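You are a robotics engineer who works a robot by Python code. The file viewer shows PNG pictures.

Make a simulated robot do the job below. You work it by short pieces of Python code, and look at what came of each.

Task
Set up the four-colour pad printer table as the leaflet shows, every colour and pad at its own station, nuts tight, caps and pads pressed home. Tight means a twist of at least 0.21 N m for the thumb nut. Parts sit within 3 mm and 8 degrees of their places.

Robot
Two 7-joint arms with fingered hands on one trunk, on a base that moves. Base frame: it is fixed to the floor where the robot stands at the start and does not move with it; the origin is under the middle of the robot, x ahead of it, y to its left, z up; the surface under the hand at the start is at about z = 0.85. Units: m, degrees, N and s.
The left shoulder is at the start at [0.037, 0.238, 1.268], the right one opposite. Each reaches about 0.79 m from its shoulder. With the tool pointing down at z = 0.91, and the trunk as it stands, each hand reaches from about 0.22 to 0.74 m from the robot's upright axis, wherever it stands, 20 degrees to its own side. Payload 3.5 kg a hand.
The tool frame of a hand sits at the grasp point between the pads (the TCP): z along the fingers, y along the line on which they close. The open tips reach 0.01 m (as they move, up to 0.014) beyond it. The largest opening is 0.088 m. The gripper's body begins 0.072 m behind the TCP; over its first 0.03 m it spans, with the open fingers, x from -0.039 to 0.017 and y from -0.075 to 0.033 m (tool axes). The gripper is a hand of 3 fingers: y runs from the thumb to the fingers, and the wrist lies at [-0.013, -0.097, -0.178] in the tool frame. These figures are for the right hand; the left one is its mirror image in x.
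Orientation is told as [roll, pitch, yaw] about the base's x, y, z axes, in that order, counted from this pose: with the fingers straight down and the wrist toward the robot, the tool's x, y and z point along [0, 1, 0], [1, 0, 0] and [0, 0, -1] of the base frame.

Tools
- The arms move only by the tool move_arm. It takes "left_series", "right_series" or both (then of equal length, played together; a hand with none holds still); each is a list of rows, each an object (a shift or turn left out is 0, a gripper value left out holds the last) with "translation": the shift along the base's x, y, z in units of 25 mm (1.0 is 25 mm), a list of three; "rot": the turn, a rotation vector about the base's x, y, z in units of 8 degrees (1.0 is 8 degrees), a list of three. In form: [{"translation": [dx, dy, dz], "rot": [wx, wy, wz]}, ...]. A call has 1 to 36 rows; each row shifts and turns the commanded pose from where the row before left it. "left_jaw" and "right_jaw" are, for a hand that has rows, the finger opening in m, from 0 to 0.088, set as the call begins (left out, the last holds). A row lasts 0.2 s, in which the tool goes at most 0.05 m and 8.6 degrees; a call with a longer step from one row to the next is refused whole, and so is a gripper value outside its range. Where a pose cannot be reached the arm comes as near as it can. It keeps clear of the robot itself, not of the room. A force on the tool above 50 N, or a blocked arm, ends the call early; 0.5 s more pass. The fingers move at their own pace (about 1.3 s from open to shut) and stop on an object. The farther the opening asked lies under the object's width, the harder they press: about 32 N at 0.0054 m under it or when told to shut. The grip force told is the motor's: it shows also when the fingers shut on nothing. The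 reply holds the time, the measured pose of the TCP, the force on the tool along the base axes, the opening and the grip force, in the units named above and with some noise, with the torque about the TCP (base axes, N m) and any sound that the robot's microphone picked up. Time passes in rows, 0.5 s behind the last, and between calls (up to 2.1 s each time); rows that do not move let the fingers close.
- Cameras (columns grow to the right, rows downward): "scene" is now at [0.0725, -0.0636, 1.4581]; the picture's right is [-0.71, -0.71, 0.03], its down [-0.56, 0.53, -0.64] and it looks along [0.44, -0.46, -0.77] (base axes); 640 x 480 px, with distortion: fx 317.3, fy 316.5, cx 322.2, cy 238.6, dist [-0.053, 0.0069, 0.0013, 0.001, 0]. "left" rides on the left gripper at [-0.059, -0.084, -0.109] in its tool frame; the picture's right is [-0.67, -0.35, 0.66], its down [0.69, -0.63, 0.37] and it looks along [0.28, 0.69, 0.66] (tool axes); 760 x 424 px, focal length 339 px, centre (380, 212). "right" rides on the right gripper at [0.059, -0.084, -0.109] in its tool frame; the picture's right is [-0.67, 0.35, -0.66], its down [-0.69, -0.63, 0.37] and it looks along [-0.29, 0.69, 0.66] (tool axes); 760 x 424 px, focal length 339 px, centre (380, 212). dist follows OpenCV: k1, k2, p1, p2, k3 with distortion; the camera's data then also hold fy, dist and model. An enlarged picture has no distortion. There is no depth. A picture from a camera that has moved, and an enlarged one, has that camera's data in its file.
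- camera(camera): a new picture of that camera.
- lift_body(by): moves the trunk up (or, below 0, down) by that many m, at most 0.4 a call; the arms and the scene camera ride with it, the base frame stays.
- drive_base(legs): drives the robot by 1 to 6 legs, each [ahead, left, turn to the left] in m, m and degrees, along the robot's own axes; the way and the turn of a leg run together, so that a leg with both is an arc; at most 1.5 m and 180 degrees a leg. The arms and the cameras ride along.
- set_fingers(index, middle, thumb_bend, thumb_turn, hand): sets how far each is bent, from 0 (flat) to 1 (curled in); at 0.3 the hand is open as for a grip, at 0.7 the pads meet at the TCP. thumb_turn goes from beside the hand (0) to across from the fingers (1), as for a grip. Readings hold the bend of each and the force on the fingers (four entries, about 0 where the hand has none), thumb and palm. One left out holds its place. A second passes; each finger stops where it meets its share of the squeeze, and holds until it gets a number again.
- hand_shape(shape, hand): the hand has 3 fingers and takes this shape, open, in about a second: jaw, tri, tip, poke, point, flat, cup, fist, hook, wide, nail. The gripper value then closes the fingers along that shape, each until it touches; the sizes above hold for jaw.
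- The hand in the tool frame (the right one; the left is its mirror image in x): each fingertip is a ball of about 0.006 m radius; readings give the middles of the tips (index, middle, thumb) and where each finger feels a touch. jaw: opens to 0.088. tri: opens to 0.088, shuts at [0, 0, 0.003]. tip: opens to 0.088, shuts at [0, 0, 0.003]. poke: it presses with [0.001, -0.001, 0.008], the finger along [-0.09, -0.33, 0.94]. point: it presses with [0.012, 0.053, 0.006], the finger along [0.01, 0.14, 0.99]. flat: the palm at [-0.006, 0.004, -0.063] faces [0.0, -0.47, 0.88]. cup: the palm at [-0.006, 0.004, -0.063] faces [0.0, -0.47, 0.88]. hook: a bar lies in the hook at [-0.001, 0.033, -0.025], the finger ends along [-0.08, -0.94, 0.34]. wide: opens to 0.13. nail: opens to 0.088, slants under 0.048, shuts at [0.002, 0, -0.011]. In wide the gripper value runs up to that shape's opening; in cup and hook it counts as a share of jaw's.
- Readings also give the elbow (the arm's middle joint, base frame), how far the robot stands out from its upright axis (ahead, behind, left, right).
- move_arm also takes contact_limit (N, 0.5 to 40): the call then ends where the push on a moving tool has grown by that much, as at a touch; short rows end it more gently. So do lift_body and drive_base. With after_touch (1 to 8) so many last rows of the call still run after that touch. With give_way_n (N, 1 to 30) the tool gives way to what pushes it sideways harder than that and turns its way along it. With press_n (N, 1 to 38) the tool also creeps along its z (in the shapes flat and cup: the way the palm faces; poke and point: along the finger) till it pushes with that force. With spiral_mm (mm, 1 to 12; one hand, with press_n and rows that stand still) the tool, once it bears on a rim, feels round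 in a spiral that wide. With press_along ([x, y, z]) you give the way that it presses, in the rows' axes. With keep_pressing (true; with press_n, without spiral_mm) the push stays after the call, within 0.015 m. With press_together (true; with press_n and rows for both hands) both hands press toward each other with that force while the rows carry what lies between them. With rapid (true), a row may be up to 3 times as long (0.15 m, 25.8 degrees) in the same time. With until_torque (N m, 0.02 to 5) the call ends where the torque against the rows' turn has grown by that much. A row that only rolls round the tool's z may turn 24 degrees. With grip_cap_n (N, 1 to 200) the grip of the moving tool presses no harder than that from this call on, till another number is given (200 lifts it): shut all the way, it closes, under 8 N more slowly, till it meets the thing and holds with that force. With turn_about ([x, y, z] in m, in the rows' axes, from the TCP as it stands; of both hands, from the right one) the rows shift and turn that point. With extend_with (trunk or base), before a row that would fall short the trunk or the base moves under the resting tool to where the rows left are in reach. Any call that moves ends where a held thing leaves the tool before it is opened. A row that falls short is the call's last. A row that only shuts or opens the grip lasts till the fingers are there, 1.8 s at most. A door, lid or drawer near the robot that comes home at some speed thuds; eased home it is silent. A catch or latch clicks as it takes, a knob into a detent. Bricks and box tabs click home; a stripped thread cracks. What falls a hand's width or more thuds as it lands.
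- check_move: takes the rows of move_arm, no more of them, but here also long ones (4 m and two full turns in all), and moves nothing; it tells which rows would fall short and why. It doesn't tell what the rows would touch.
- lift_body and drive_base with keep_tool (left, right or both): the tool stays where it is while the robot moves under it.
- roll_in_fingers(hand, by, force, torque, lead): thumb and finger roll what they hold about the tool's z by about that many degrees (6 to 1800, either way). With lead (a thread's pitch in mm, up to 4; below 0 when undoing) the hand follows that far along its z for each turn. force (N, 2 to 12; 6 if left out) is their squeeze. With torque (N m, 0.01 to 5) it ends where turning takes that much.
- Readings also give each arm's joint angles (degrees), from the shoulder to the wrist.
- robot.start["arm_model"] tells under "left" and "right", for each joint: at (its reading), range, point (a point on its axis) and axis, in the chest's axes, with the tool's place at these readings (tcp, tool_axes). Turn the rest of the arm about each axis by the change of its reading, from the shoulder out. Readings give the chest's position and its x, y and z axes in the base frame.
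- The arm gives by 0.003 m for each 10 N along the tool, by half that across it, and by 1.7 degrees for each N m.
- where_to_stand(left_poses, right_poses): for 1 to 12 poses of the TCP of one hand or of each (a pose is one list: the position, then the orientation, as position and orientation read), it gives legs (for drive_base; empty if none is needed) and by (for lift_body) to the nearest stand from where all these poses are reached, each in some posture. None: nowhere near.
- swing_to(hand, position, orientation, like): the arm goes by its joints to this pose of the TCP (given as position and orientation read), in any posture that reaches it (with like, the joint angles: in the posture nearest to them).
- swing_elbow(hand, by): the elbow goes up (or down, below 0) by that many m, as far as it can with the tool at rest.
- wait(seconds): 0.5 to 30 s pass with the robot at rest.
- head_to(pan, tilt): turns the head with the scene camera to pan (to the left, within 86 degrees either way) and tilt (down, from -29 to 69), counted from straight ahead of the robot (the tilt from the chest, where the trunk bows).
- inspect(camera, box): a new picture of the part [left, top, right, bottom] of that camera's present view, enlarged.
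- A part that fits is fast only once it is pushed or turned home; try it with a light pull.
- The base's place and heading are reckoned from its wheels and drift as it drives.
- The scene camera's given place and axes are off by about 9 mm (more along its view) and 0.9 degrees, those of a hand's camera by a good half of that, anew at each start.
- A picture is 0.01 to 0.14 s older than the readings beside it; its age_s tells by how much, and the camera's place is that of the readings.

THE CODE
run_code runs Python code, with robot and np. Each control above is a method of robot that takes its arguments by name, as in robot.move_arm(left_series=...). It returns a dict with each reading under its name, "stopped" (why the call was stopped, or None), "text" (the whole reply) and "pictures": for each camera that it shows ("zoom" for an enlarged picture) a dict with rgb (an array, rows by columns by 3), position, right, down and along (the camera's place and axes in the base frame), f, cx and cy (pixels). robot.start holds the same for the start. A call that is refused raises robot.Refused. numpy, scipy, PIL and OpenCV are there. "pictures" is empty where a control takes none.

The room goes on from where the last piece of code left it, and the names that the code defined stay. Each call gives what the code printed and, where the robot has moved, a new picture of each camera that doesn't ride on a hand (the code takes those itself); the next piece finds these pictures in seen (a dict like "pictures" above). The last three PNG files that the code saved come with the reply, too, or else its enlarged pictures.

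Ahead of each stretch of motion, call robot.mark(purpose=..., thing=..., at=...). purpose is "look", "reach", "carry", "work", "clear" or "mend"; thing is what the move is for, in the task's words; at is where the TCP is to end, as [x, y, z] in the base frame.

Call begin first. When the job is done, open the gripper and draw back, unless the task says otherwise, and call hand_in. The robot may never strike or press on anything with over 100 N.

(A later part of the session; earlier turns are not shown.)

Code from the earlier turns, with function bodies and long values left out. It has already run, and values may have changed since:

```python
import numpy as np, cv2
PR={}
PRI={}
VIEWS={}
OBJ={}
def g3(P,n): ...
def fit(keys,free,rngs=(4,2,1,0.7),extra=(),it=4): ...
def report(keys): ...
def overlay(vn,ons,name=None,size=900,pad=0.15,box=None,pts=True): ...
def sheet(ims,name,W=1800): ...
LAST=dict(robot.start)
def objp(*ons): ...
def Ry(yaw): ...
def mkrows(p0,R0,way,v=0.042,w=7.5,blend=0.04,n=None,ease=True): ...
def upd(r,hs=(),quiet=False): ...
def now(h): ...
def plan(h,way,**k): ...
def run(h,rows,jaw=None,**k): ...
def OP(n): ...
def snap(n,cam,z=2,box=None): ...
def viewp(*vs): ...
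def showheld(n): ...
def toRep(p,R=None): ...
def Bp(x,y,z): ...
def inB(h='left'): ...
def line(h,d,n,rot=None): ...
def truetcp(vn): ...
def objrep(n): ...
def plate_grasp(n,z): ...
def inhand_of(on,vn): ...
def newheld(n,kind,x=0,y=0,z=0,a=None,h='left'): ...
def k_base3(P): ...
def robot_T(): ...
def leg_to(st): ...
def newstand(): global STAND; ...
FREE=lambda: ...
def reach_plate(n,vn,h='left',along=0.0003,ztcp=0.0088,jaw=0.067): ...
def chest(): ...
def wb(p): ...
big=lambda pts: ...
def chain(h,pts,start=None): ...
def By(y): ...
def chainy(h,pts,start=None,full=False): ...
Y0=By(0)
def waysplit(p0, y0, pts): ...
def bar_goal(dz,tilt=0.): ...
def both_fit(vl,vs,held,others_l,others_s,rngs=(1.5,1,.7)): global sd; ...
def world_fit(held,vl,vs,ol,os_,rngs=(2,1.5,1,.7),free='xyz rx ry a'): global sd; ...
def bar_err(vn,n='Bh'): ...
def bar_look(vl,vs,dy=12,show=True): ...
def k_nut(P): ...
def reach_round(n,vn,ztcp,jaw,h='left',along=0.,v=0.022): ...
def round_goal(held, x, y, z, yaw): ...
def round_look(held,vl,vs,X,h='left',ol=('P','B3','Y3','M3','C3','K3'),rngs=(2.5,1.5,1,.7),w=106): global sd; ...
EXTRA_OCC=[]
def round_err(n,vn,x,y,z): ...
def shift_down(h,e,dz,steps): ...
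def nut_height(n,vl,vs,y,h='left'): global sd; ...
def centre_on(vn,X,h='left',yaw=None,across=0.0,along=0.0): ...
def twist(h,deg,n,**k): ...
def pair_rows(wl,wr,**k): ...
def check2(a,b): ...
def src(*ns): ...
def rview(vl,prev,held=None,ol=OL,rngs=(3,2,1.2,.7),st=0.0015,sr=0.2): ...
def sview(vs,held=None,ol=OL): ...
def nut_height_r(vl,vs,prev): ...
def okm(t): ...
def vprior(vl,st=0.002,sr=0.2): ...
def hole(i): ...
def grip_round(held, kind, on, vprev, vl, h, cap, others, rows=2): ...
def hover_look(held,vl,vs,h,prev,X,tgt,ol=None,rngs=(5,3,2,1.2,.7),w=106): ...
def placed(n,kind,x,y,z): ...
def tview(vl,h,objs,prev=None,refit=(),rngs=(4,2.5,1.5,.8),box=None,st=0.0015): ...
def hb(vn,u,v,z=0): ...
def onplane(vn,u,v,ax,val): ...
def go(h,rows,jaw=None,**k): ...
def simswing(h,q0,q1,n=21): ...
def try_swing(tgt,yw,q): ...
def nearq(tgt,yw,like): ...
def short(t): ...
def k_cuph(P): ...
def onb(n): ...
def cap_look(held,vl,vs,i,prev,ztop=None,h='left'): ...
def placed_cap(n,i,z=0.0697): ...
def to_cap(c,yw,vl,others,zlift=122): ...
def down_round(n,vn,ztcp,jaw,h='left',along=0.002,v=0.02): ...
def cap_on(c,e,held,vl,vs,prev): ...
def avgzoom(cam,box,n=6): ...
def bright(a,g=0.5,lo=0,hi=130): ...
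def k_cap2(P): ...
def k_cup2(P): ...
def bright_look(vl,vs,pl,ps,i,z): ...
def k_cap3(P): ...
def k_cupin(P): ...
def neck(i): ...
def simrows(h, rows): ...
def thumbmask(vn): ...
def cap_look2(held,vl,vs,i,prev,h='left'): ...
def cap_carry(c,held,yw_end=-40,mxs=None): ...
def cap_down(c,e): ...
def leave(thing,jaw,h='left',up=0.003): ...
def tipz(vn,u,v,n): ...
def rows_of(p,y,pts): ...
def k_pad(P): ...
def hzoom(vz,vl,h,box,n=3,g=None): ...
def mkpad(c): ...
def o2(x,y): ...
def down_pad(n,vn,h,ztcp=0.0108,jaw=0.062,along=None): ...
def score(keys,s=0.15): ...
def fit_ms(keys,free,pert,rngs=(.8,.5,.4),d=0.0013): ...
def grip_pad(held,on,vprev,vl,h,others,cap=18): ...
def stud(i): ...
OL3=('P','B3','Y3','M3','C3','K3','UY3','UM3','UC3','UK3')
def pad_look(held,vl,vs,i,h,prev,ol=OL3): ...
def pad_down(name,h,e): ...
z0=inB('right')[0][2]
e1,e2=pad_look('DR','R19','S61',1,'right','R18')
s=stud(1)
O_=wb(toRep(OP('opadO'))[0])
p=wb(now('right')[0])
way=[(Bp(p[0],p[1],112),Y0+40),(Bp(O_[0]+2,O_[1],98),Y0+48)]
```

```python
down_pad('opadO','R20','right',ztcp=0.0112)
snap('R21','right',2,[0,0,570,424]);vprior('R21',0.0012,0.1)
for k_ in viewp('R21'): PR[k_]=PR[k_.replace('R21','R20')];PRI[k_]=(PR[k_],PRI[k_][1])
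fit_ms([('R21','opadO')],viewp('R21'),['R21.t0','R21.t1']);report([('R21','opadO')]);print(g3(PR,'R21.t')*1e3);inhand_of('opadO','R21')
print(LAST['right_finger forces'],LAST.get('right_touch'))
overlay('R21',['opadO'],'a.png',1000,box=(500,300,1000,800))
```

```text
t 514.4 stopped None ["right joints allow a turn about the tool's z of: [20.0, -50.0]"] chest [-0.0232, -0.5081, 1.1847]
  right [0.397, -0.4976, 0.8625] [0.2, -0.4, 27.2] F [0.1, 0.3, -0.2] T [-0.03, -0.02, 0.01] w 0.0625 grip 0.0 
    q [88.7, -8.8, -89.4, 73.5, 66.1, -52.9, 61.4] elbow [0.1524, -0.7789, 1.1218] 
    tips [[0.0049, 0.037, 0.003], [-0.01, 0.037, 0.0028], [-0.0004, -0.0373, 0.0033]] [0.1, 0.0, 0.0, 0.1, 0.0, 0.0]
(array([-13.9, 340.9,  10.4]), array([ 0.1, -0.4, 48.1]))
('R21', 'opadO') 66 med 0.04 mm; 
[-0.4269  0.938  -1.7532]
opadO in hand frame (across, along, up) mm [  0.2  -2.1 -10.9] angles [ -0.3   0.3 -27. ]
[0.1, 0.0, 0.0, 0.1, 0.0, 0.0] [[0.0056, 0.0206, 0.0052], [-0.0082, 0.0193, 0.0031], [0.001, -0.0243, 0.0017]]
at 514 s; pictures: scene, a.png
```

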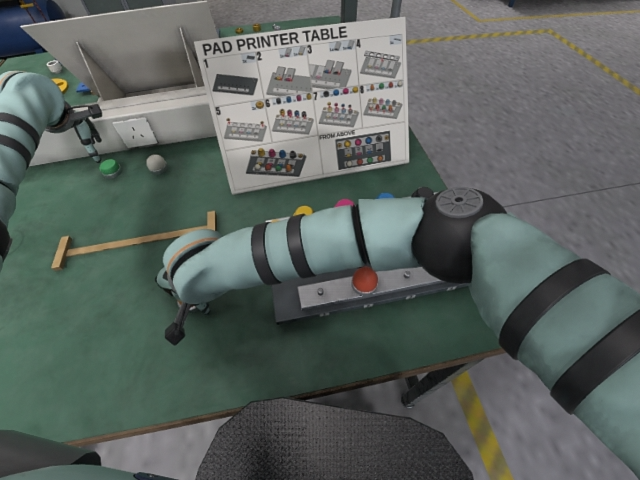

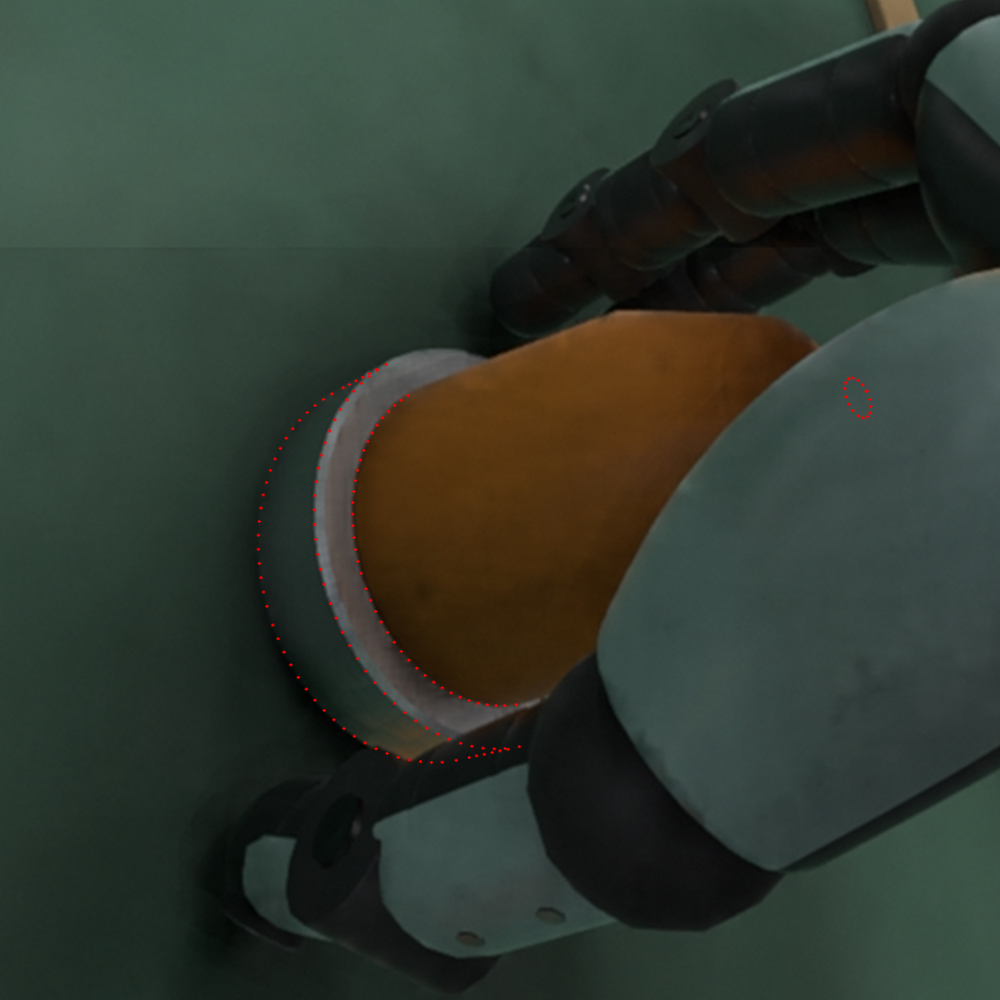

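```python
grip_pad('DO','opadO','R21','R22','right',())
s=stud(3)
g,R=round_goal('DO',s[0]+0.0025,s[1],s[2]+0.0075,38)
robot.mark(purpose='carry',thing='orange pad to stud 4',at=[float(x) for x in g-[0,0,.016]])
rows=plan('right',[(Bp(O_[0]-2,O_[1]-10,70),Y0+48),(Bp(-38,100,108),Y0+43),(g+[0,0,.05],R),(g,R)],v=0.04,blend=0.02)
P_=now('right')[0]+np.cumsum([r['translation'] for r in rows],0)*.025;print(np.round([wb(p) for p in P_]).tolist())
go('right',rows)
e1,e2=pad_look('DO','R23','S62',3,'right','R17')
```

```text
t 516.1 stopped None ['left_mean force: [0.06, 0.02, -0.05]', 'right_mean force: [-0.07, -0.09, -0.07]', 'right_touch: [[0.0041, 0.0203, 0.0032], [-0.0092, 0.0194, 0.0022], [-0.0004, -0.0219, 0.0017]]', "right joints allow a turn about the tool's z of: [20.0, -50.0]"] chest [-0.0232, -0.5081, 1.1847]
  right [0.397, -0.4976, 0.8627] [0.2, -0.5, 27.2] F [-0.6, 1.3, 0.0] T [-0.02, 0.02, -0.01] w 0.0369 grip 12.6 
    q [88.7, -8.8, -89.4, 73.6, 66.0, -53.0, 61.5] elbow [0.1524, -0.7789, 1.1218] 
    tips [[0.0053, 0.0239, 0.0033], [-0.0102, 0.0241, 0.0028], [-0.0002, -0.0251, 0.0021]] [6.6, 4.1, 0.0, 0.0, 11.0, 0.0]
('R22', 'opadO') 58 med 0.03 mm; 
DO [ -0.5  -2.4 -10.9]
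[[-15.0, 337.0, 31.0], [-17.0, 326.0, 66.0], [-20.0, 291.0, 76.0], [-24.0, 254.0, 82.0], [-27.0, 218.0, 89.0], [-30.0, 181.0, 95.0], [-34.0, 144.0, 101.0], [-37.0, 108.0, 106.0], [-41.0, 71.0, 108.0], [-44.0, 33.0, 107.0], [-47.0, -4.0, 107.0], [-50.0, -41.0, 106.0], [-54.0, -78.0, 106.0], [-56.0, -110.0, 94.0], [-57.0, -112.0, 68.0], [-57.0, -112.0, 55.0]]
t 520.3 stopped None ['right_touch: [[0.004, 0.02, 0.0027], [-0.0083, 0.0187, 0.0033], [-0.0009, -0.022, 0.0037]]', "right joints allow a turn about the tool's z of: [0.0, 0.0]"] chest [-0.0246, -0.51, 1.1841]
  right [0.197, -0.9072, 0.9071] [-0.2, 0.2, 17.1] F [0.5, 0.2, -0.9] T [0.05, -0.02, 0.01] w 0.0345 grip 17.5 
    q [80.3, 72.0, -92.8, 119.7, 80.3, -33.8, 23.1] elbow [-0.1402, -1.027, 1.2109] 
    tips [[0.004, 0.0233, 0.0027], [-0.0084, 0.0238, 0.0025], [0.0007, -0.0257, 0.0032]] [9.7, 6.4, 0.1, 0.0, 15.4, 0.1]
(array([ -53.6, -114.8,   58.1]), array([-0.4,  0.2, 38. ]))
DO xyz mm [ -0.75  -2.92 -10.83] rx,ry,a [0.06 0.32 0.  ] sd [0.0, 0.0, 0.0]
('R23', 'P') 159 med 0.12 mm; ('R23', 'B3') 83 med 0.27 mm; ('R23', 'Y3') 39 med 0.72 mm; ('R23', 'M3') 95 med 0.23 mm; ('R23', 'C3') 96 med 0.33 mm; ('R23', 'UY3') 6 med 0.26 mm; ('R23', 'UM3') 41 med 0.21 mm; ('R23', 'UC3') 30 med 0.34 mm; 
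 view corr [-3.1815  0.6827 -0.5978] [ 0.2211 -0.065   0.0062] true tcp [ -56.3 -113.9   56.2]
  offset mm [ 2.91 -2.81  8.54] lean [0.2 0.5]
('R23', 'DOw') 68 med 0.10 mm; ('S62', 'DOw') 83 med 0.13 mm; 
  offset mm [ 2.88 -2.78  8.69] lean [0.2 0.3]
  sd [np.float64(0.32), np.float64(0.29), np.float64(0.51)]
at 520 s; pictures: scene, a.png
```

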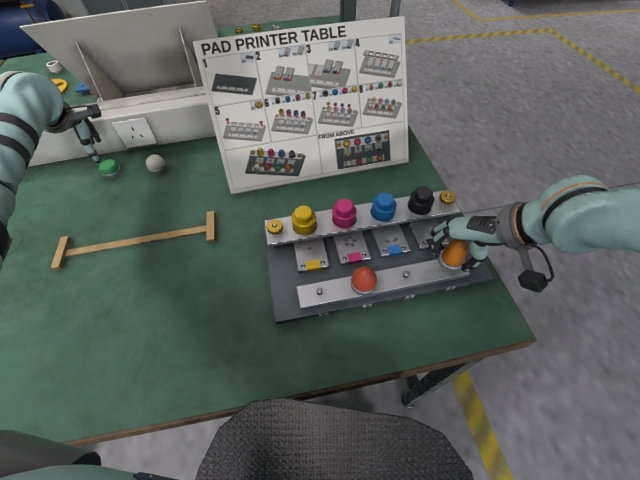

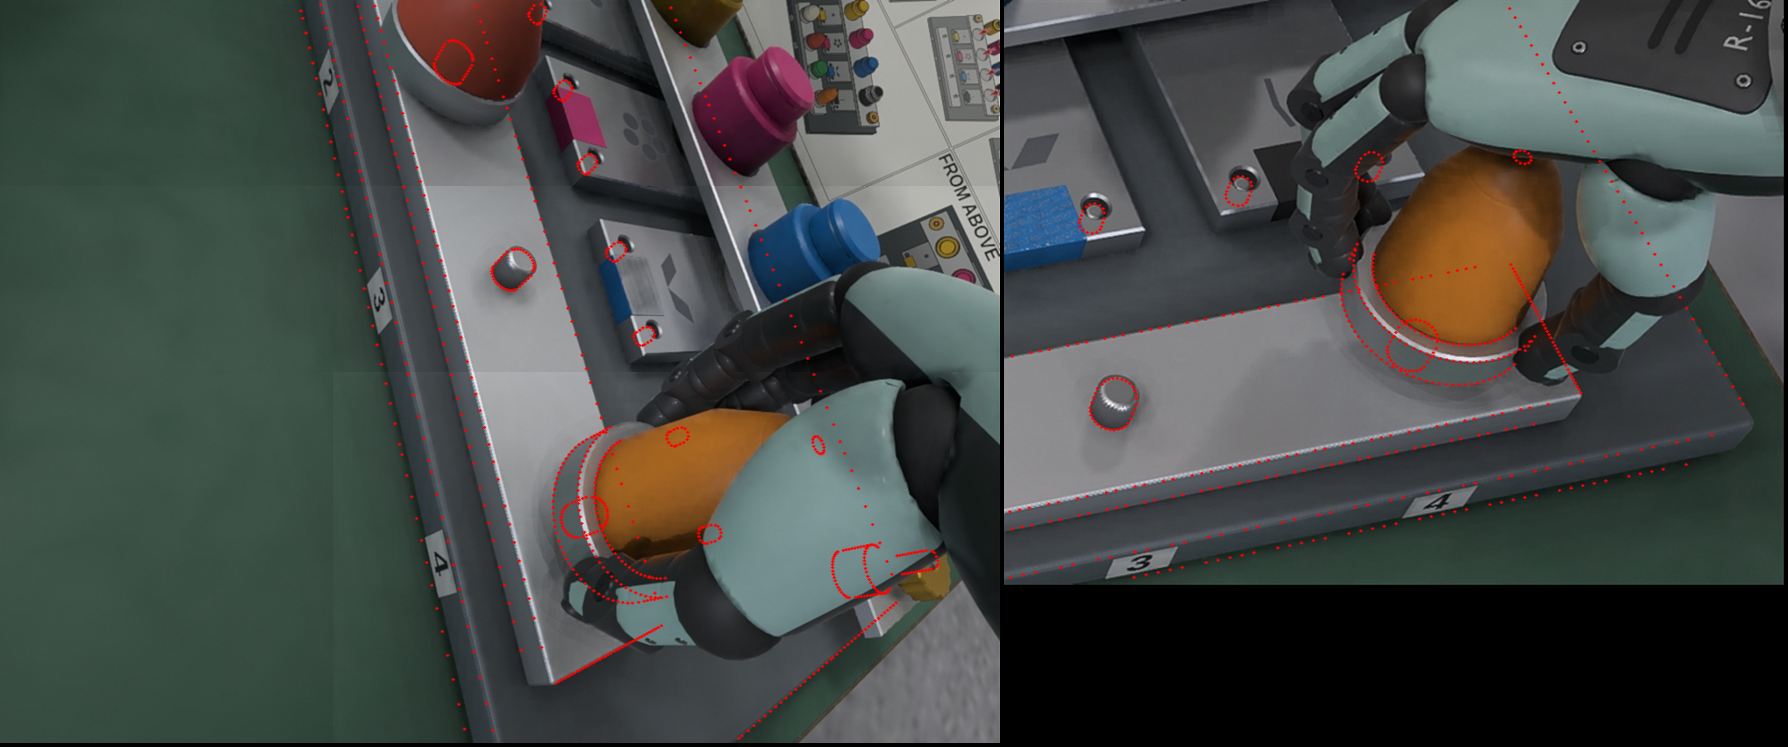

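```python
ok=pad_down('orange','right',(e1+e2)/2-[0.0003,0,0])
e1,e2=pad_look('DO','R24','S63',3,'right','R23')
```

```text
t 522.5 stopped stopped in row 7 (right hand): the force on the tool changed by as much as was asked; the commanded pose now lies on the row's line, as far along as the tool got ['right_touch: [[0.0041, 0.0203, 0.0032], [-0.0093, 0.0199, 0.003], [-0.0005, -0.0216, 0.0023]]', "right joints allow a turn about the tool's z of: [90.0, 0.0]", 'heard: snap', "stopped in row 7 (right hand): the force on the tool changed by as much as was asked; the commanded pose now lies on the row's line, as far along as the tool got"] chest [-0.0244, -0.5103, 1.1841]
  right [0.1938, -0.9046, 0.8911] [-0.3, 0.1, 17.1] F [1.5, -1.5, 0.6] T [-0.03, -0.02, -0.01] w 0.0346 grip 18.2 
    q [77.6, 70.8, -92.4, 119.5, 75.4, -33.2, 25.8] elbow [-0.1392, -1.0271, 1.1987] 
    tips [[0.004, 0.0233, 0.0027], [-0.0101, 0.0229, 0.0037], [0.0007, -0.0257, 0.0032]] [9.7, 7.4, 0.0, 0.0, 15.8, 0.0]
(array([ -57.5, -111. ,   40.5]), array([-0.4,  0.2, 38.1]))
sunk past the stud top 9.0 sound True
t 523.4 stopped None ['left_mean force: [-0.03, -0.22, -0.28]', 'right_mean force: [1.48, -2.83, 9.24]', 'right_touch: [[0.0039, 0.0195, 0.0029], [-0.008, 0.0197, 0.0034], [-0.0004, -0.0225, 0.0032]]', "right joints allow a turn about the tool's z of: [90.0, 0.0]"] chest [-0.0247, -0.5088, 1.184]
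  right [0.195, -0.904, 0.8898] [-0.4, 0.1, 17.1] F [1.1, -2.5, 12.7] T [-0.04, -0.02, 0.02] w 0.0345 grip 18.4 
    q [77.2, 70.6, -92.4, 119.2, 75.1, -32.9, 25.6] elbow [-0.1406, -1.025, 1.1973] 
    tips [[0.004, 0.0233, 0.0027], [-0.0089, 0.0232, 0.0032], [0.0007, -0.0257, 0.0032]] [9.9, 8.8, 0.0, 0.0, 16.5, 0.0]
sunk past the stud top 9.0 sound True
DO xyz mm [ -0.32  -3.81 -10.76] rx,ry,a [0.05 0.32 0.  ] sd [0.0, 0.0, 0.0]
('R24', 'P') 151 med 0.15 mm; ('R24', 'B3') 77 med 0.21 mm; ('R24', 'Y3') 39 med 0.75 mm; ('R24', 'M3') 100 med 0.18 mm; ('R24', 'C3') 93 med 0.44 mm; ('R24', 'UY3') 4 med 0.29 mm; ('R24', 'UM3') 43 med 0.13 mm; ('R24', 'UC3') 29 med 0.65 mm; 
 view corr [-2.5663  0.1828  0.1488] [ 0.187  -0.0288  0.0849] true tcp [ -59.3 -110.7   38.6]
  offset mm [ 0.78  0.03 -8.92] lean [-0.   0.4]
('R24', 'DOw') 61 med 0.07 mm; ('S63', 'DOw') 93 med 0.10 mm; 
  offset mm [ 0.18 -0.2  -8.17] lean [-0.   0.3]
  sd [np.float64(0.32), np.float64(0.31), np.float64(0.54)]
at 523 s; pictures: scene, a.png
```

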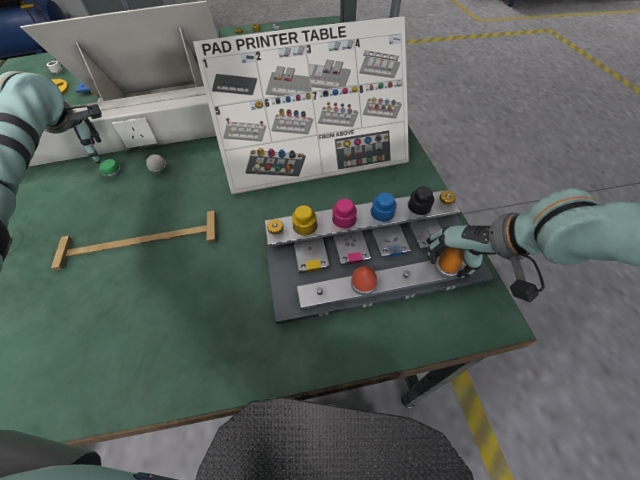

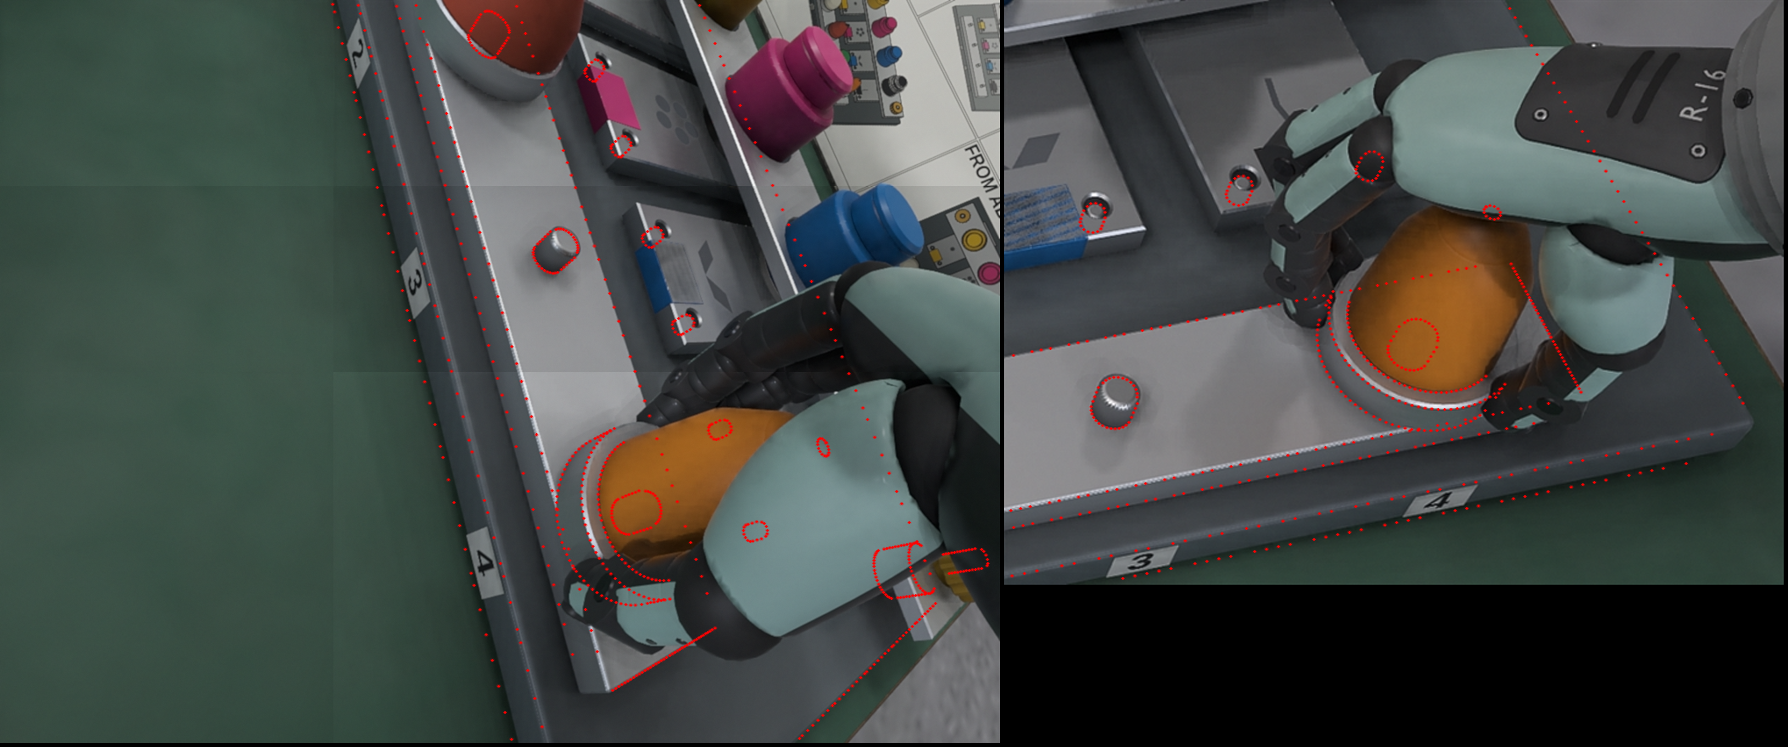

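```python
s=stud(3);placed('DO3','padO',s[0],s[1],0.028);EXTRA_OCC.append('DO3')
leave('orange pad',0.062,h='right',up=0.004)
snap('L88','left',2,[190,0,760,424]);vprior('L88',0.0012,0.1)
fit([('L88','opadG'),('L88','opadW')],viewp('L88'),rngs=(4,3,2,1))
fit_ms([('L88','opadG'),('L88','opadW')],viewp('L88'),['L88.t0','L88.t1']);print(g3(PR,'L88.t')*1e3)
fit_ms([('L88','opadG')],['opadG.x','opadG.y'],['opadG.x','opadG.y']);report([('L88','opadG'),('L88','opadW')]);inhand_of('opadG','L88')
sheet([overlay('L88',['opadG','opadW'],None,1000,box=(0,0,1140,848)),overlay('L88',['opadG'],None,750,pad=0.6)],'a.png')
```

```text
t 524.7 stopped None ['left_mean force: [0.06, -0.19, 0.01]', 'right_mean force: [-0.06, 0.06, 1.51]', "right joints allow a turn about the tool's z of: [90.0, 0.0]"] chest [-0.025, -0.5106, 1.1848]
  right [0.1945, -0.9045, 0.888] [-0.3, 0.2, 17.2] F [-0.3, 0.9, -0.4] T [-0.01, 0.01, -0.04] w 0.0658 grip 0.1 
    q [77.3, 70.6, -92.5, 119.0, 75.5, -33.0, 25.3] elbow [-0.1415, -1.0283, 1.1964] 
    tips [[0.0043, 0.0408, 0.003], [-0.009, 0.0371, 0.004], [0.0002, -0.0382, 0.0024]] [0.0, 0.0, 0.1, 0.1, 0.0, 0.0]
[-0.3597  0.6141 -0.0924]
('L88', 'opadG') 95 med 0.04 mm; ('L88', 'opadW') 113 med 0.08 mm; 
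opadG in hand frame (across, along, up) mm [ 12.    3.3 -80.2] angles [-0.1 -0.1  5.8]
at 525 s; pictures: scene, a.png
```

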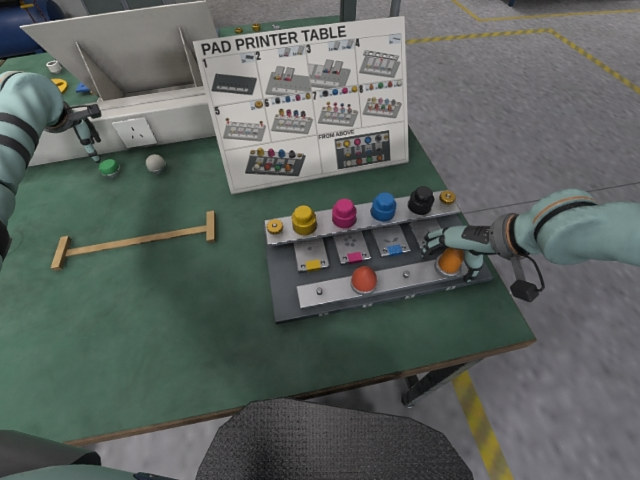

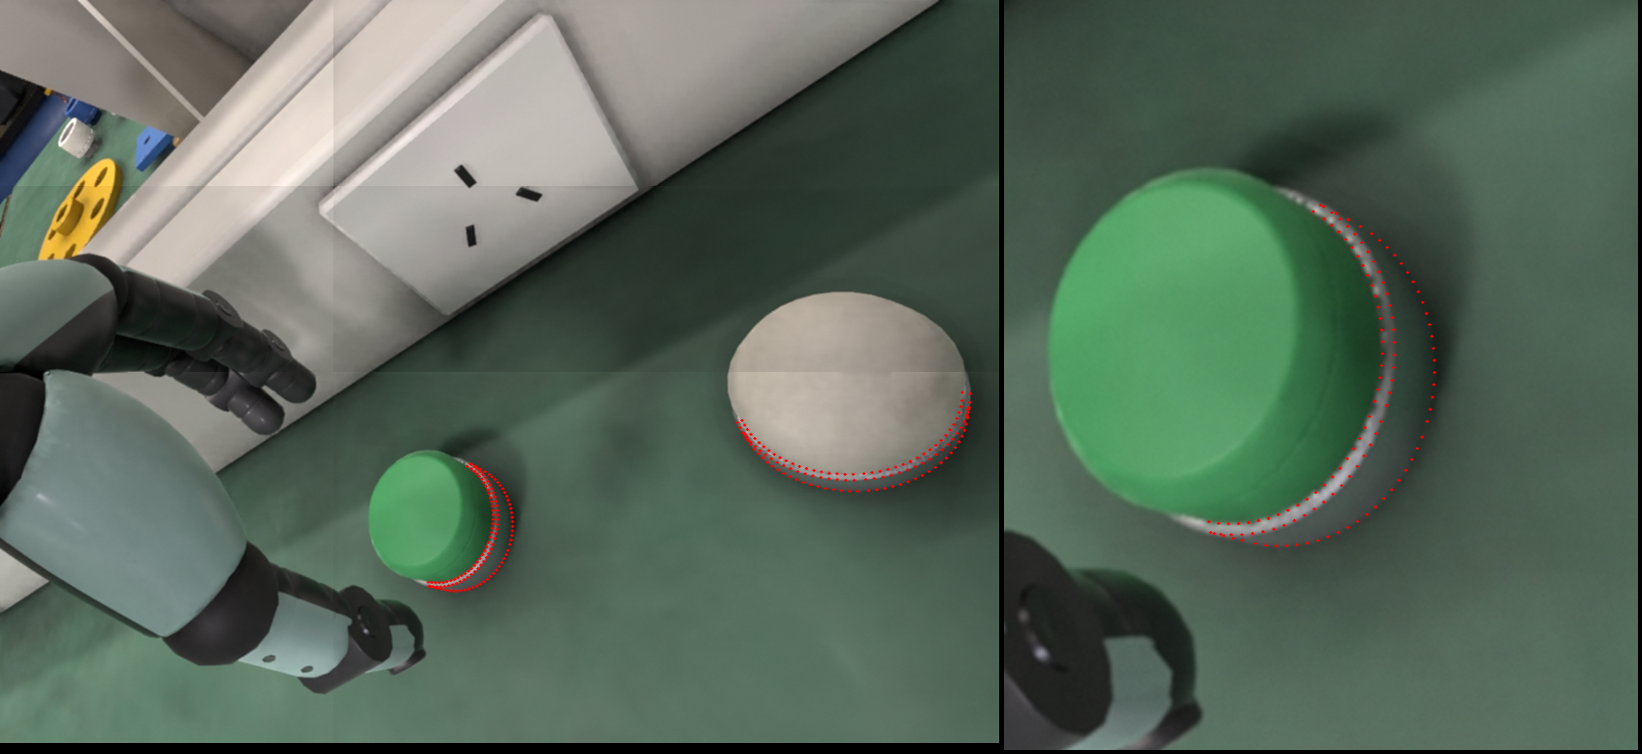

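```python
print('wall',hb('L88',250,538),hb('L88',480,385),hb('L88',900,115),'pad',np.round(onb('opadG')*1e3,1))
pt,Rt=truetcp('L88');p=toRep(OP('opadG'))[0];R=Ry(Y0+17);g=np.r_[(p-R@[0.001,0,0])[:2],PR['zt']+0.0108]
pr,Rr=now('right');br=wb(pr)
REST_R=(Bp(-150,-310,160),Y0+15)
b=mkrows(pr,Rr,[(Bp(br[0],br[1],122),Rr),REST_R],v=0.04,blend=0.02)
a=mkrows(pt,Rt,[(g+[0,0,.042],R),(g,R)],n=len(b),blend=0.01)
t=robot.check_move(left_series=a,right_series=b)['text'].split('\n')[0];print(len(a),t);assert t.startswith('every')
print(np.round([wb(p) for p in pr+np.cumsum([r['translation'] for r in b],0)*.025]).tolist())
robot.mark(purpose='reach',thing='green pad (left hand); right hand draws back from the orange pad',at=[float(x) for x in g])
upd(robot.move_arm(left_series=a,right_series=b,left_jaw=0.062),['left','right']);print(inB('left'),inB('right'))
snap('L89','left',2,[190,0,760,424]);vprior('L89',0.0012,0.1)
for k_ in viewp('L89'): PR[k_]=PR[k_.replace('L89','L88')];PRI[k_]=(PR[k_],PRI[k_][1])
ks=[('L89','opadG'),('L89','opadW')];fit_ms(ks,viewp('L89'),['L89.t0','L89.t1','L89.t2']);report(ks);print(g3(PR,'L89.t')*1e3);inhand_of('opadG','L89')
overlay('L89',['opadG','opadW'],'a.png',1100,box=(0,0,1140,848))
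```

```text
wall [456. 667.   0.] [457. 535.   0.] [456. 391.   0.] pad [376.1 545.9   0. ]
9 every row is in reach
[[-57.0, -113.0, 60.0], [-57.0, -113.0, 99.0], [-67.0, -133.0, 126.0], [-83.0, -168.0, 133.0], [-100.0, -203.0, 139.0], [-116.0, -238.0, 146.0], [-133.0, -273.0, 153.0], [-144.0, -298.0, 158.0], [-150.0, -310.0, 160.0]]
t 527.6 stopped None ["left joints allow a turn about the tool's z of: [0.0, -10.0]", "right joints allow a turn about the tool's z of: [10.0, -70.0]"] chest [-0.0254, -0.5107, 1.1849]
  left [0.8372, -0.4482, 0.8609] [0.1, 0.1, -4.5] F [0.1, -0.2, 1.0] T [0.02, 0.01, -0.01] w 0.0599 grip 0.0 
    q [60.8, 48.4, -16.5, 13.4, 55.7, -50.4, 23.0] elbow [0.4612, -0.3901, 1.1118] 
    tips [[-0.005, 0.0368, 0.0029], [0.0091, 0.037, 0.0029], [0.0003, -0.0377, 0.0023]] [0.0, 0.1, 0.0, 0.0, 0.0, 0.1]
  right [0.0357, -1.0537, 1.0116] [0.1, -0.3, -6.1] F [0.4, 0.5, -0.2] T [0.0, -0.07, -0.02] w 0.0637 grip 0.0 
    q [81.0, 111.5, -88.7, 121.8, 120.5, -39.1, -6.8] elbow [-0.318, -0.9519, 1.2808] 
    tips [[0.0049, 0.037, 0.0028], [-0.009, 0.0371, 0.004], [0.0002, -0.0382, 0.0024]] [0.0, 0.0, 0.1, 0.0, 0.1, 0.0]
(array([377. , 545.8,   9.6]), array([ 0.2,  0.1, 16.8])) (array([-150.9, -307.2,  162.1]), array([-0. , -0.3, 15. ]))
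('L89', 'opadG') 67 med 0.10 mm; ('L89', 'opadW') 80 med 0.18 mm; 
[ 0.4273 -0.5532  0.3084]
opadG in hand frame (across, along, up) mm [-1.1  0.9 -9.3] angles [-0.2 -0.1  4.3]
at 528 s; pictures: scene, a.png
```

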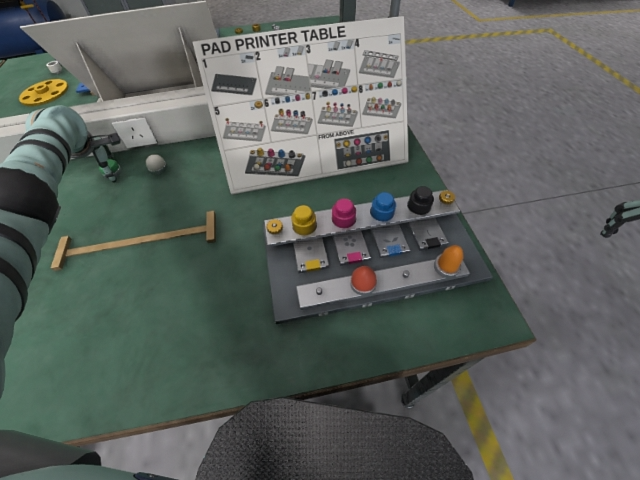

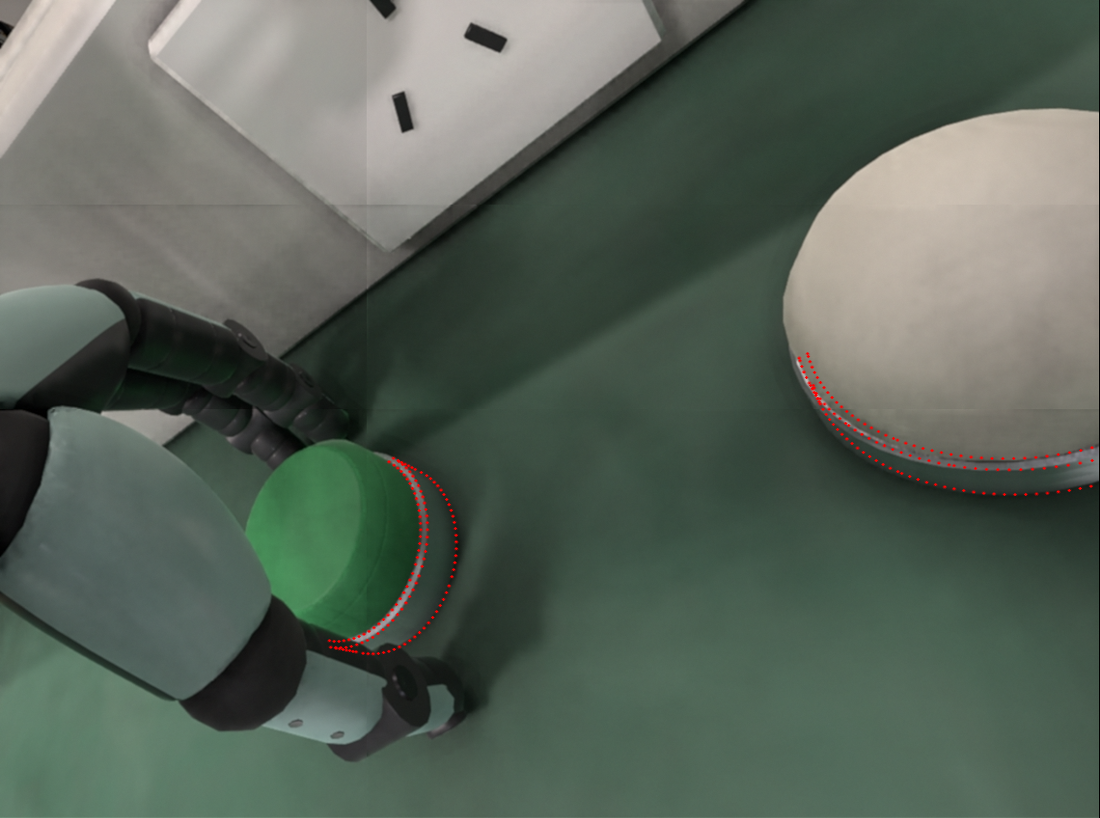

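```python
grip_pad('DG','opadG','L89','L90','left',('opadW',))
s=stud(2);G_=wb(now('left')[0])
g,R=round_goal('DG',s[0]+0.0012,s[1]-0.0008,s[2]+0.0075,-25)
robot.mark(purpose='carry',thing='green pad to stud 3',at=[float(x) for x in g-[0,0,.016]])
for mid in((120,330),(150,320),(90,340)):
    rows=plan('left',[(Bp(G_[0]-14,G_[1]-6,62),Y0+16),(Bp(mid[0],mid[1],112),Y0-8),(g+[0,0,.054],R),(g,R)],v=0.043,blend=0.02)
    t=robot.check_move(left_series=rows+line('left',[0,0,-.018],2))['text'].split('\n')[0];print(t)
    if t.startswith('every'): break
P_=now('left')[0]+np.cumsum([r['translation'] for r in rows],0)*.025;print(np.round([wb(p) for p in P_]).tolist())
S=simrows('left',rows)
for q,e_,el in S[3::4]+S[-1:]: print('   ',np.round(q),round(e_*1e3,1),np.round(el))
```

```text
t 529.5 stopped None ['left_mean force: [-0.12, 0.02, 0.22]', 'left_touch: [[-0.0038, 0.021, 0.0031], [0.0079, 0.0215, 0.0031], [0.0001, -0.0208, 0.0021]]', 'right_mean force: [-0.15, -0.06, -0.28]', "left joints allow a turn about the tool's z of: [0.0, -10.0]"] chest [-0.0253, -0.5106, 1.1849]
  left [0.8375, -0.4483, 0.8612] [0.1, 0.0, -4.5] F [0.3, -1.1, 0.7] T [0.0, 0.02, -0.03] w 0.0348 grip 17.6 
    q [60.8, 48.4, -16.5, 13.4, 55.7, -50.4, 23.0] elbow [0.4612, -0.3901, 1.1118] 
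    tips [[-0.0047, 0.0241, 0.0029], [0.0081, 0.0243, 0.0031], [0.0003, -0.0249, 0.001]] [11.9, 6.3, 0.0, 0.0, 16.7, 0.0]
('L90', 'opadG') 57 med 0.04 mm; 
DG [-0.4  1.1 -9.4]
every row is in reach
[[371.0, 543.0, 32.0], [352.0, 530.0, 64.0], [320.0, 502.0, 71.0], [288.0, 475.0, 77.0], [256.0, 448.0, 84.0], [225.0, 420.0, 91.0], [193.0, 393.0, 97.0], [161.0, 365.0, 104.0], [130.0, 338.0, 110.0], [107.0, 303.0, 112.0], [89.0, 264.0, 111.0], [70.0, 226.0, 111.0], [52.0, 188.0, 110.0], [34.0, 149.0, 110.0], [15.0, 111.0, 109.0], [-3.0, 73.0, 109.0], [-21.0, 35.0, 109.0], [-39.0, -4.0, 108.0], [-56.0, -38.0, 98.0], [-57.0, -40.0, 69.0], [-57.0, -40.0, 54.0]]
    [ 30.  61.  -9.  82.  65. -84.  61.] 0.0 [-74. 577. 212.]
    [  21.   65.   -9.  119.   72. -100.   82.] 0.0 [-105.  604.  211.]
    [  38.   53.  -31.  133.   77. -125.  110.] 0.0 [-49. 528. 189.]
    [  56.   29.  -52.  125.   83. -144.  133.] 0.0 [-12. 373. 179.]
    [  62.   10.  -62.  105.   67. -132.  127.] 0.0 [-42. 272. 171.]
    [  61.   10.  -64.  104.   64. -129.  126.] 0.0 [-44. 276. 167.]
at 529 s; pictures: scene, 2123_zoom.png, 2124_zoom.png, 2125_zoom.png
```

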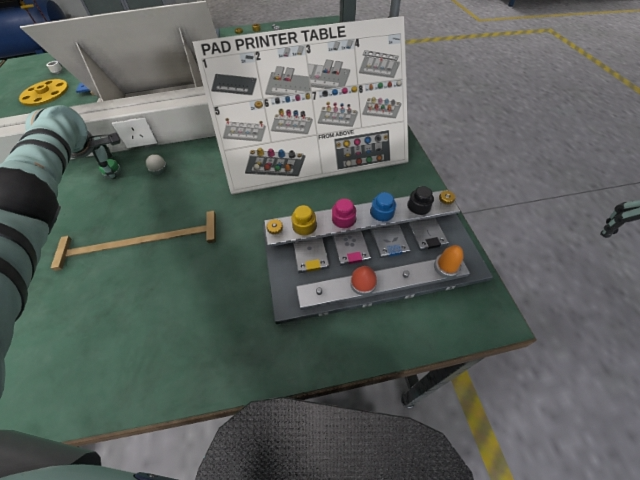

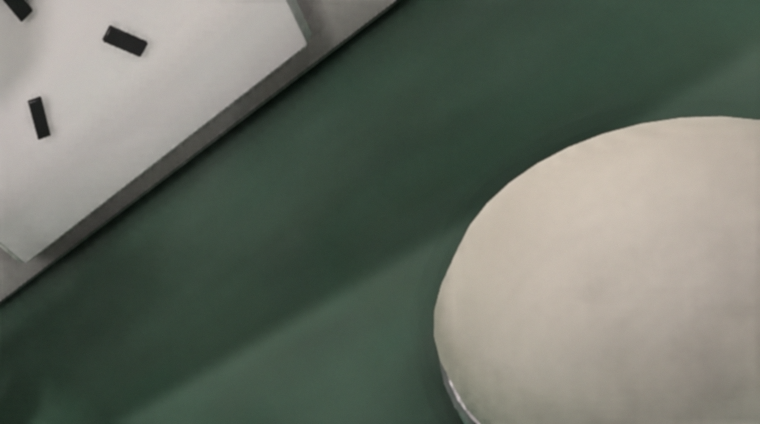

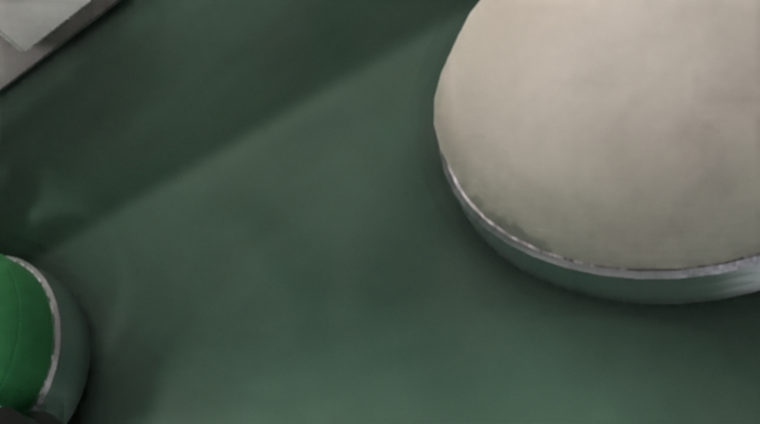

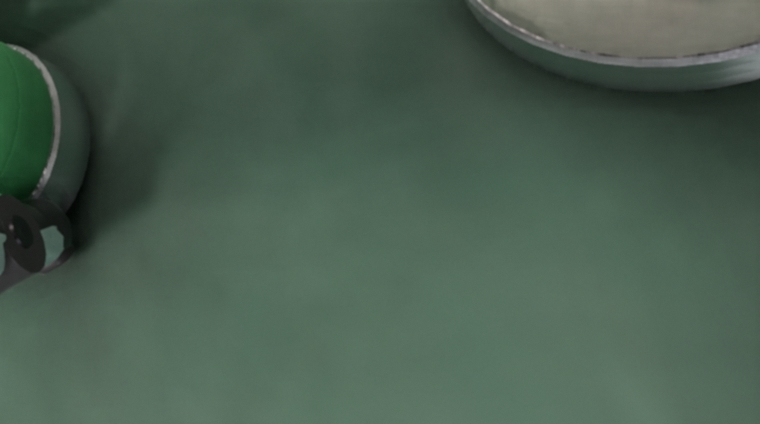

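```python
go('left',rows)
e1,e2=pad_look('DG','L91','S64',2,'left','L85')
```

```text
t 534.7 stopped None ['left_touch: [[-0.0036, 0.0212, 0.0026], [0.0076, 0.0207, 0.0028], [0.0, -0.0202, 0.0026]]', "left joints allow a turn about the tool's z of: [320.0, -20.0]"] chest [-0.0269, -0.5105, 1.1849]
  left [0.2215, -0.8361, 0.907] [-0.2, -0.1, -46.1] F [-0.2, -0.3, -0.6] T [0.01, 0.01, 0.01] w 0.0347 grip 18.1 
    q [63.3, 12.3, -66.0, 106.0, 67.1, -127.9, 128.8] elbow [0.357, -0.5476, 1.029] 
    tips [[-0.0047, 0.0235, 0.0032], [0.0081, 0.0243, 0.0031], [0.0003, -0.0249, 0.001]] [10.7, 6.0, 0.0, 0.0, 15.8, 0.0]
(array([-56.6, -38.2,  56.3]), array([ -0.2,   0.1, -24.8]))
DG xyz mm [-0.51  1.12 -9.42] rx,ry,a [-0.13 -0.15  0.  ] sd [0.0, 0.0, 0.0]
('L91', 'P') 139 med 0.19 mm; ('L91', 'B3') 74 med 0.17 mm; ('L91', 'Y3') 27 med 0.52 mm; ('L91', 'M3') 38 med 0.07 mm; ('L91', 'C3') 10 med 0.13 mm; ('L91', 'K3') 59 med 0.22 mm; ('L91', 'UM3') 10 med 0.07 mm; ('L91', 'UK3') 35 med 0.41 mm; 
 view corr [ 0.3148  0.5865 -1.4836] [-0.0431  0.1818  0.0414] true tcp [-58.4 -37.9  56.6]
  offset mm [-0.5   1.27 10.33] lean [0.3 0.3]
('L91', 'DGw') 48 med 0.13 mm; 
  offset mm [-0.48  1.26 10.29] lean [0.3 0.3]
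  sd [np.float64(0.88), np.float64(0.46), np.float64(0.99)]
at 535 s; pictures: scene, a.png
```

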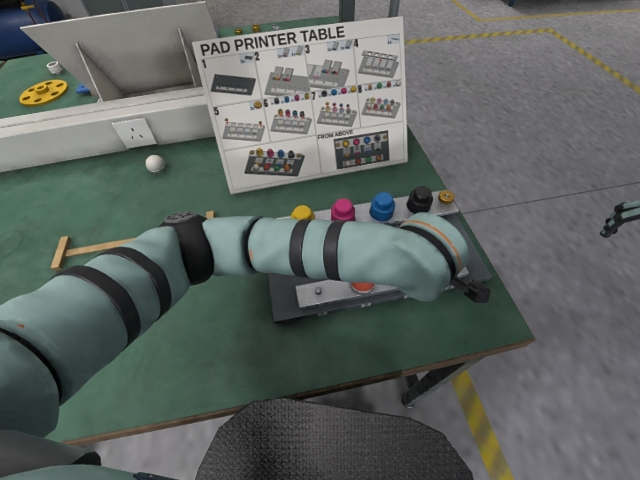

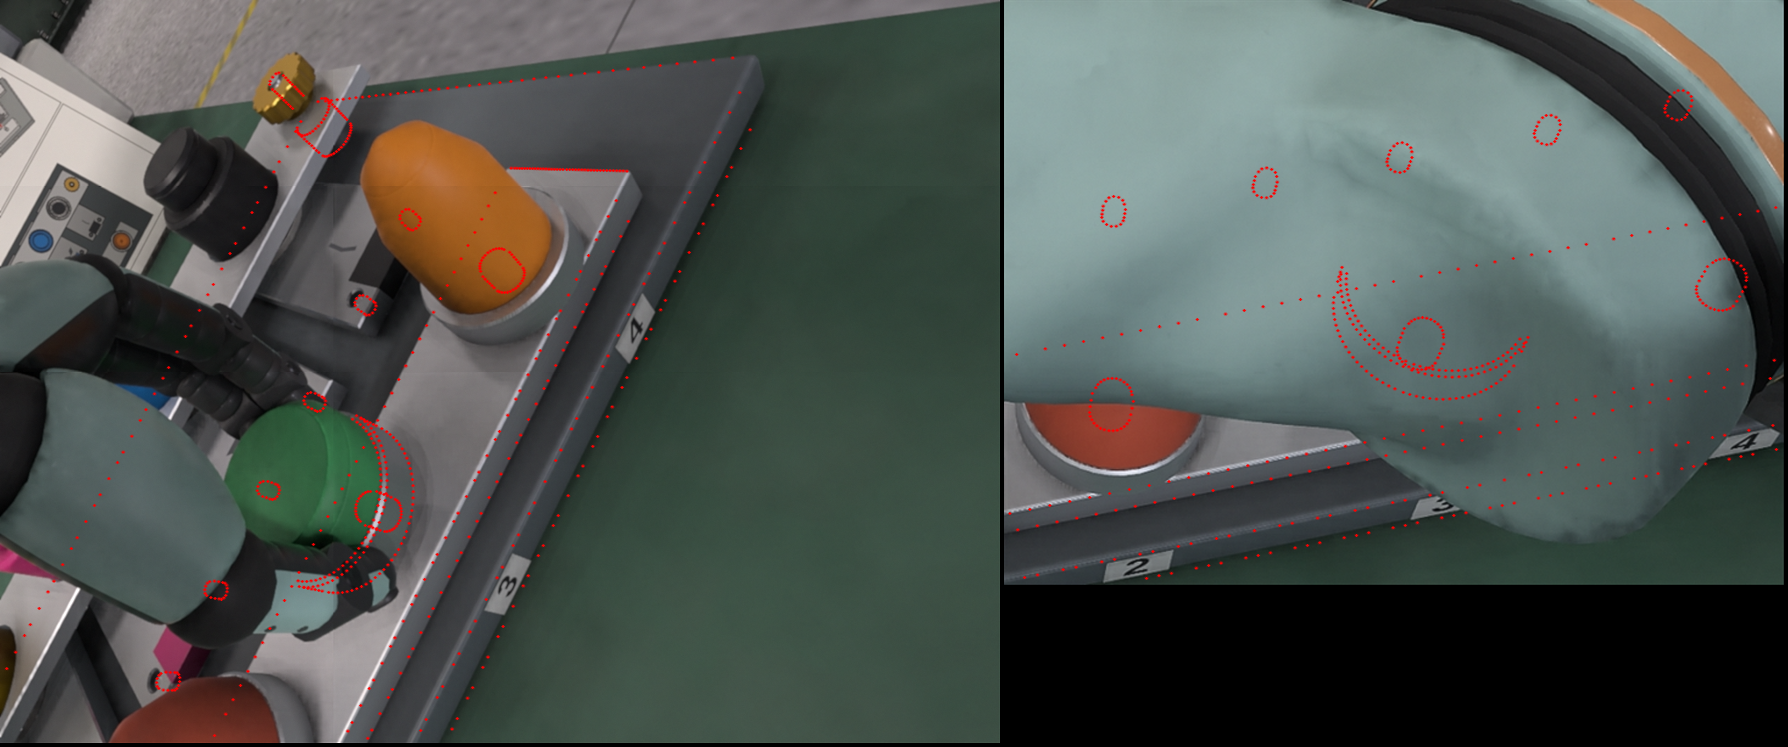

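```python
OBJ['DO3']['kind']='padO';PR['DO3.z']=PR['bs.T']+PR['bs.rT'];PR['DR3.z']=PR['DO3.z']
VIEWS['L91']['held']=['DG']
fit([('L91',o) for o in OL3+('DO3',)],viewp('L91'),rngs=(.8,.5));report([('L91','DO3'),('L91','P')])
e1=round_err('DG','L91',*stud(2))
ok=pad_down('green','left',e1)
def pad_look1(held,vl,i,h,prev,ol):
    snap(vl,h,2,[190,0,760,424] if h=='left' else [0,0,570,424]);VIEWS[vl]['held']=[held]
    fit_ms([(vl,held)],objp(held),[held+'.x',held+'.y']);showheld(held)
    rview(vl,prev,held,ol=ol,rngs=(3,2,1.2,.7,.5),st=0.002)
    overlay(vl,[held,'P'],'a.png',1100,box=(0,0,1140,848));return round_err(held,vl,*stud(i))
e1=pad_look1('DG','L92',2,'left','L91',OL3+('DO3',))
```

```text
('L91', 'DO3') 56 med 0.28 mm; ('L91', 'P') 139 med 0.16 mm; 
  offset mm [-0.64  1.26 10.36] lean [0.3 0.3]
t 536.1 stopped stopped in row 4 (left hand): the force on the tool changed by as much as was asked; the commanded pose now lies on the row's line, as far along as the tool got ['left_touch: [[-0.0034, 0.0205, 0.0029], [0.0087, 0.021, 0.0038], [-0.0002, -0.0212, 0.0013]]', "left joints allow a turn about the tool's z of: [320.0, -20.0]", "stopped in row 4 (left hand): the force on the tool changed by as much as was asked; the commanded pose now lies on the row's line, as far along as the tool got"] chest [-0.027, -0.5104, 1.1849]
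  left [0.2213, -0.8383, 0.9003] [-0.2, 0.0, -46.1] F [1.0, -0.8, 0.7] T [0.01, 0.01, -0.03] w 0.0347 grip 17.8 
    q [63.1, 12.2, -66.5, 105.0, 65.6, -126.1, 127.7] elbow [0.3554, -0.5459, 1.0283] 
    tips [[-0.0047, 0.0235, 0.0032], [0.0081, 0.0243, 0.0031], [0.0003, -0.0249, 0.001]] [11.6, 6.5, 0.0, 0.0, 16.7, 0.1]
(array([-55.1, -40.7,  50.2]), array([ -0.1,   0.2, -24.9]))
sunk past the stud top -4.3 sound False
DG xyz mm [-0.25  1.   -9.41] rx,ry,a [-0.13 -0.15  0.  ] sd [0.0, 0.0, 0.0]
('L92', 'P') 130 med 0.15 mm; ('L92', 'B3') 53 med 0.21 mm; ('L92', 'Y3') 20 med 0.32 mm; ('L92', 'M3') 43 med 0.16 mm; ('L92', 'K3') 60 med 0.27 mm; ('L92', 'UM3') 5 med 0.07 mm; ('L92', 'UK3') 39 med 0.35 mm; ('L92', 'DO3') 87 med 0.37 mm; 
 view corr [-0.0488  1.2353 -1.9421] [-0.0272  0.1626  0.0242] true tcp [-57.1 -39.7  50.8]
  offset mm [ 0.94 -0.68  4.59] lean [0.3 0.2]
at 536 s; pictures: scene, a.png
```

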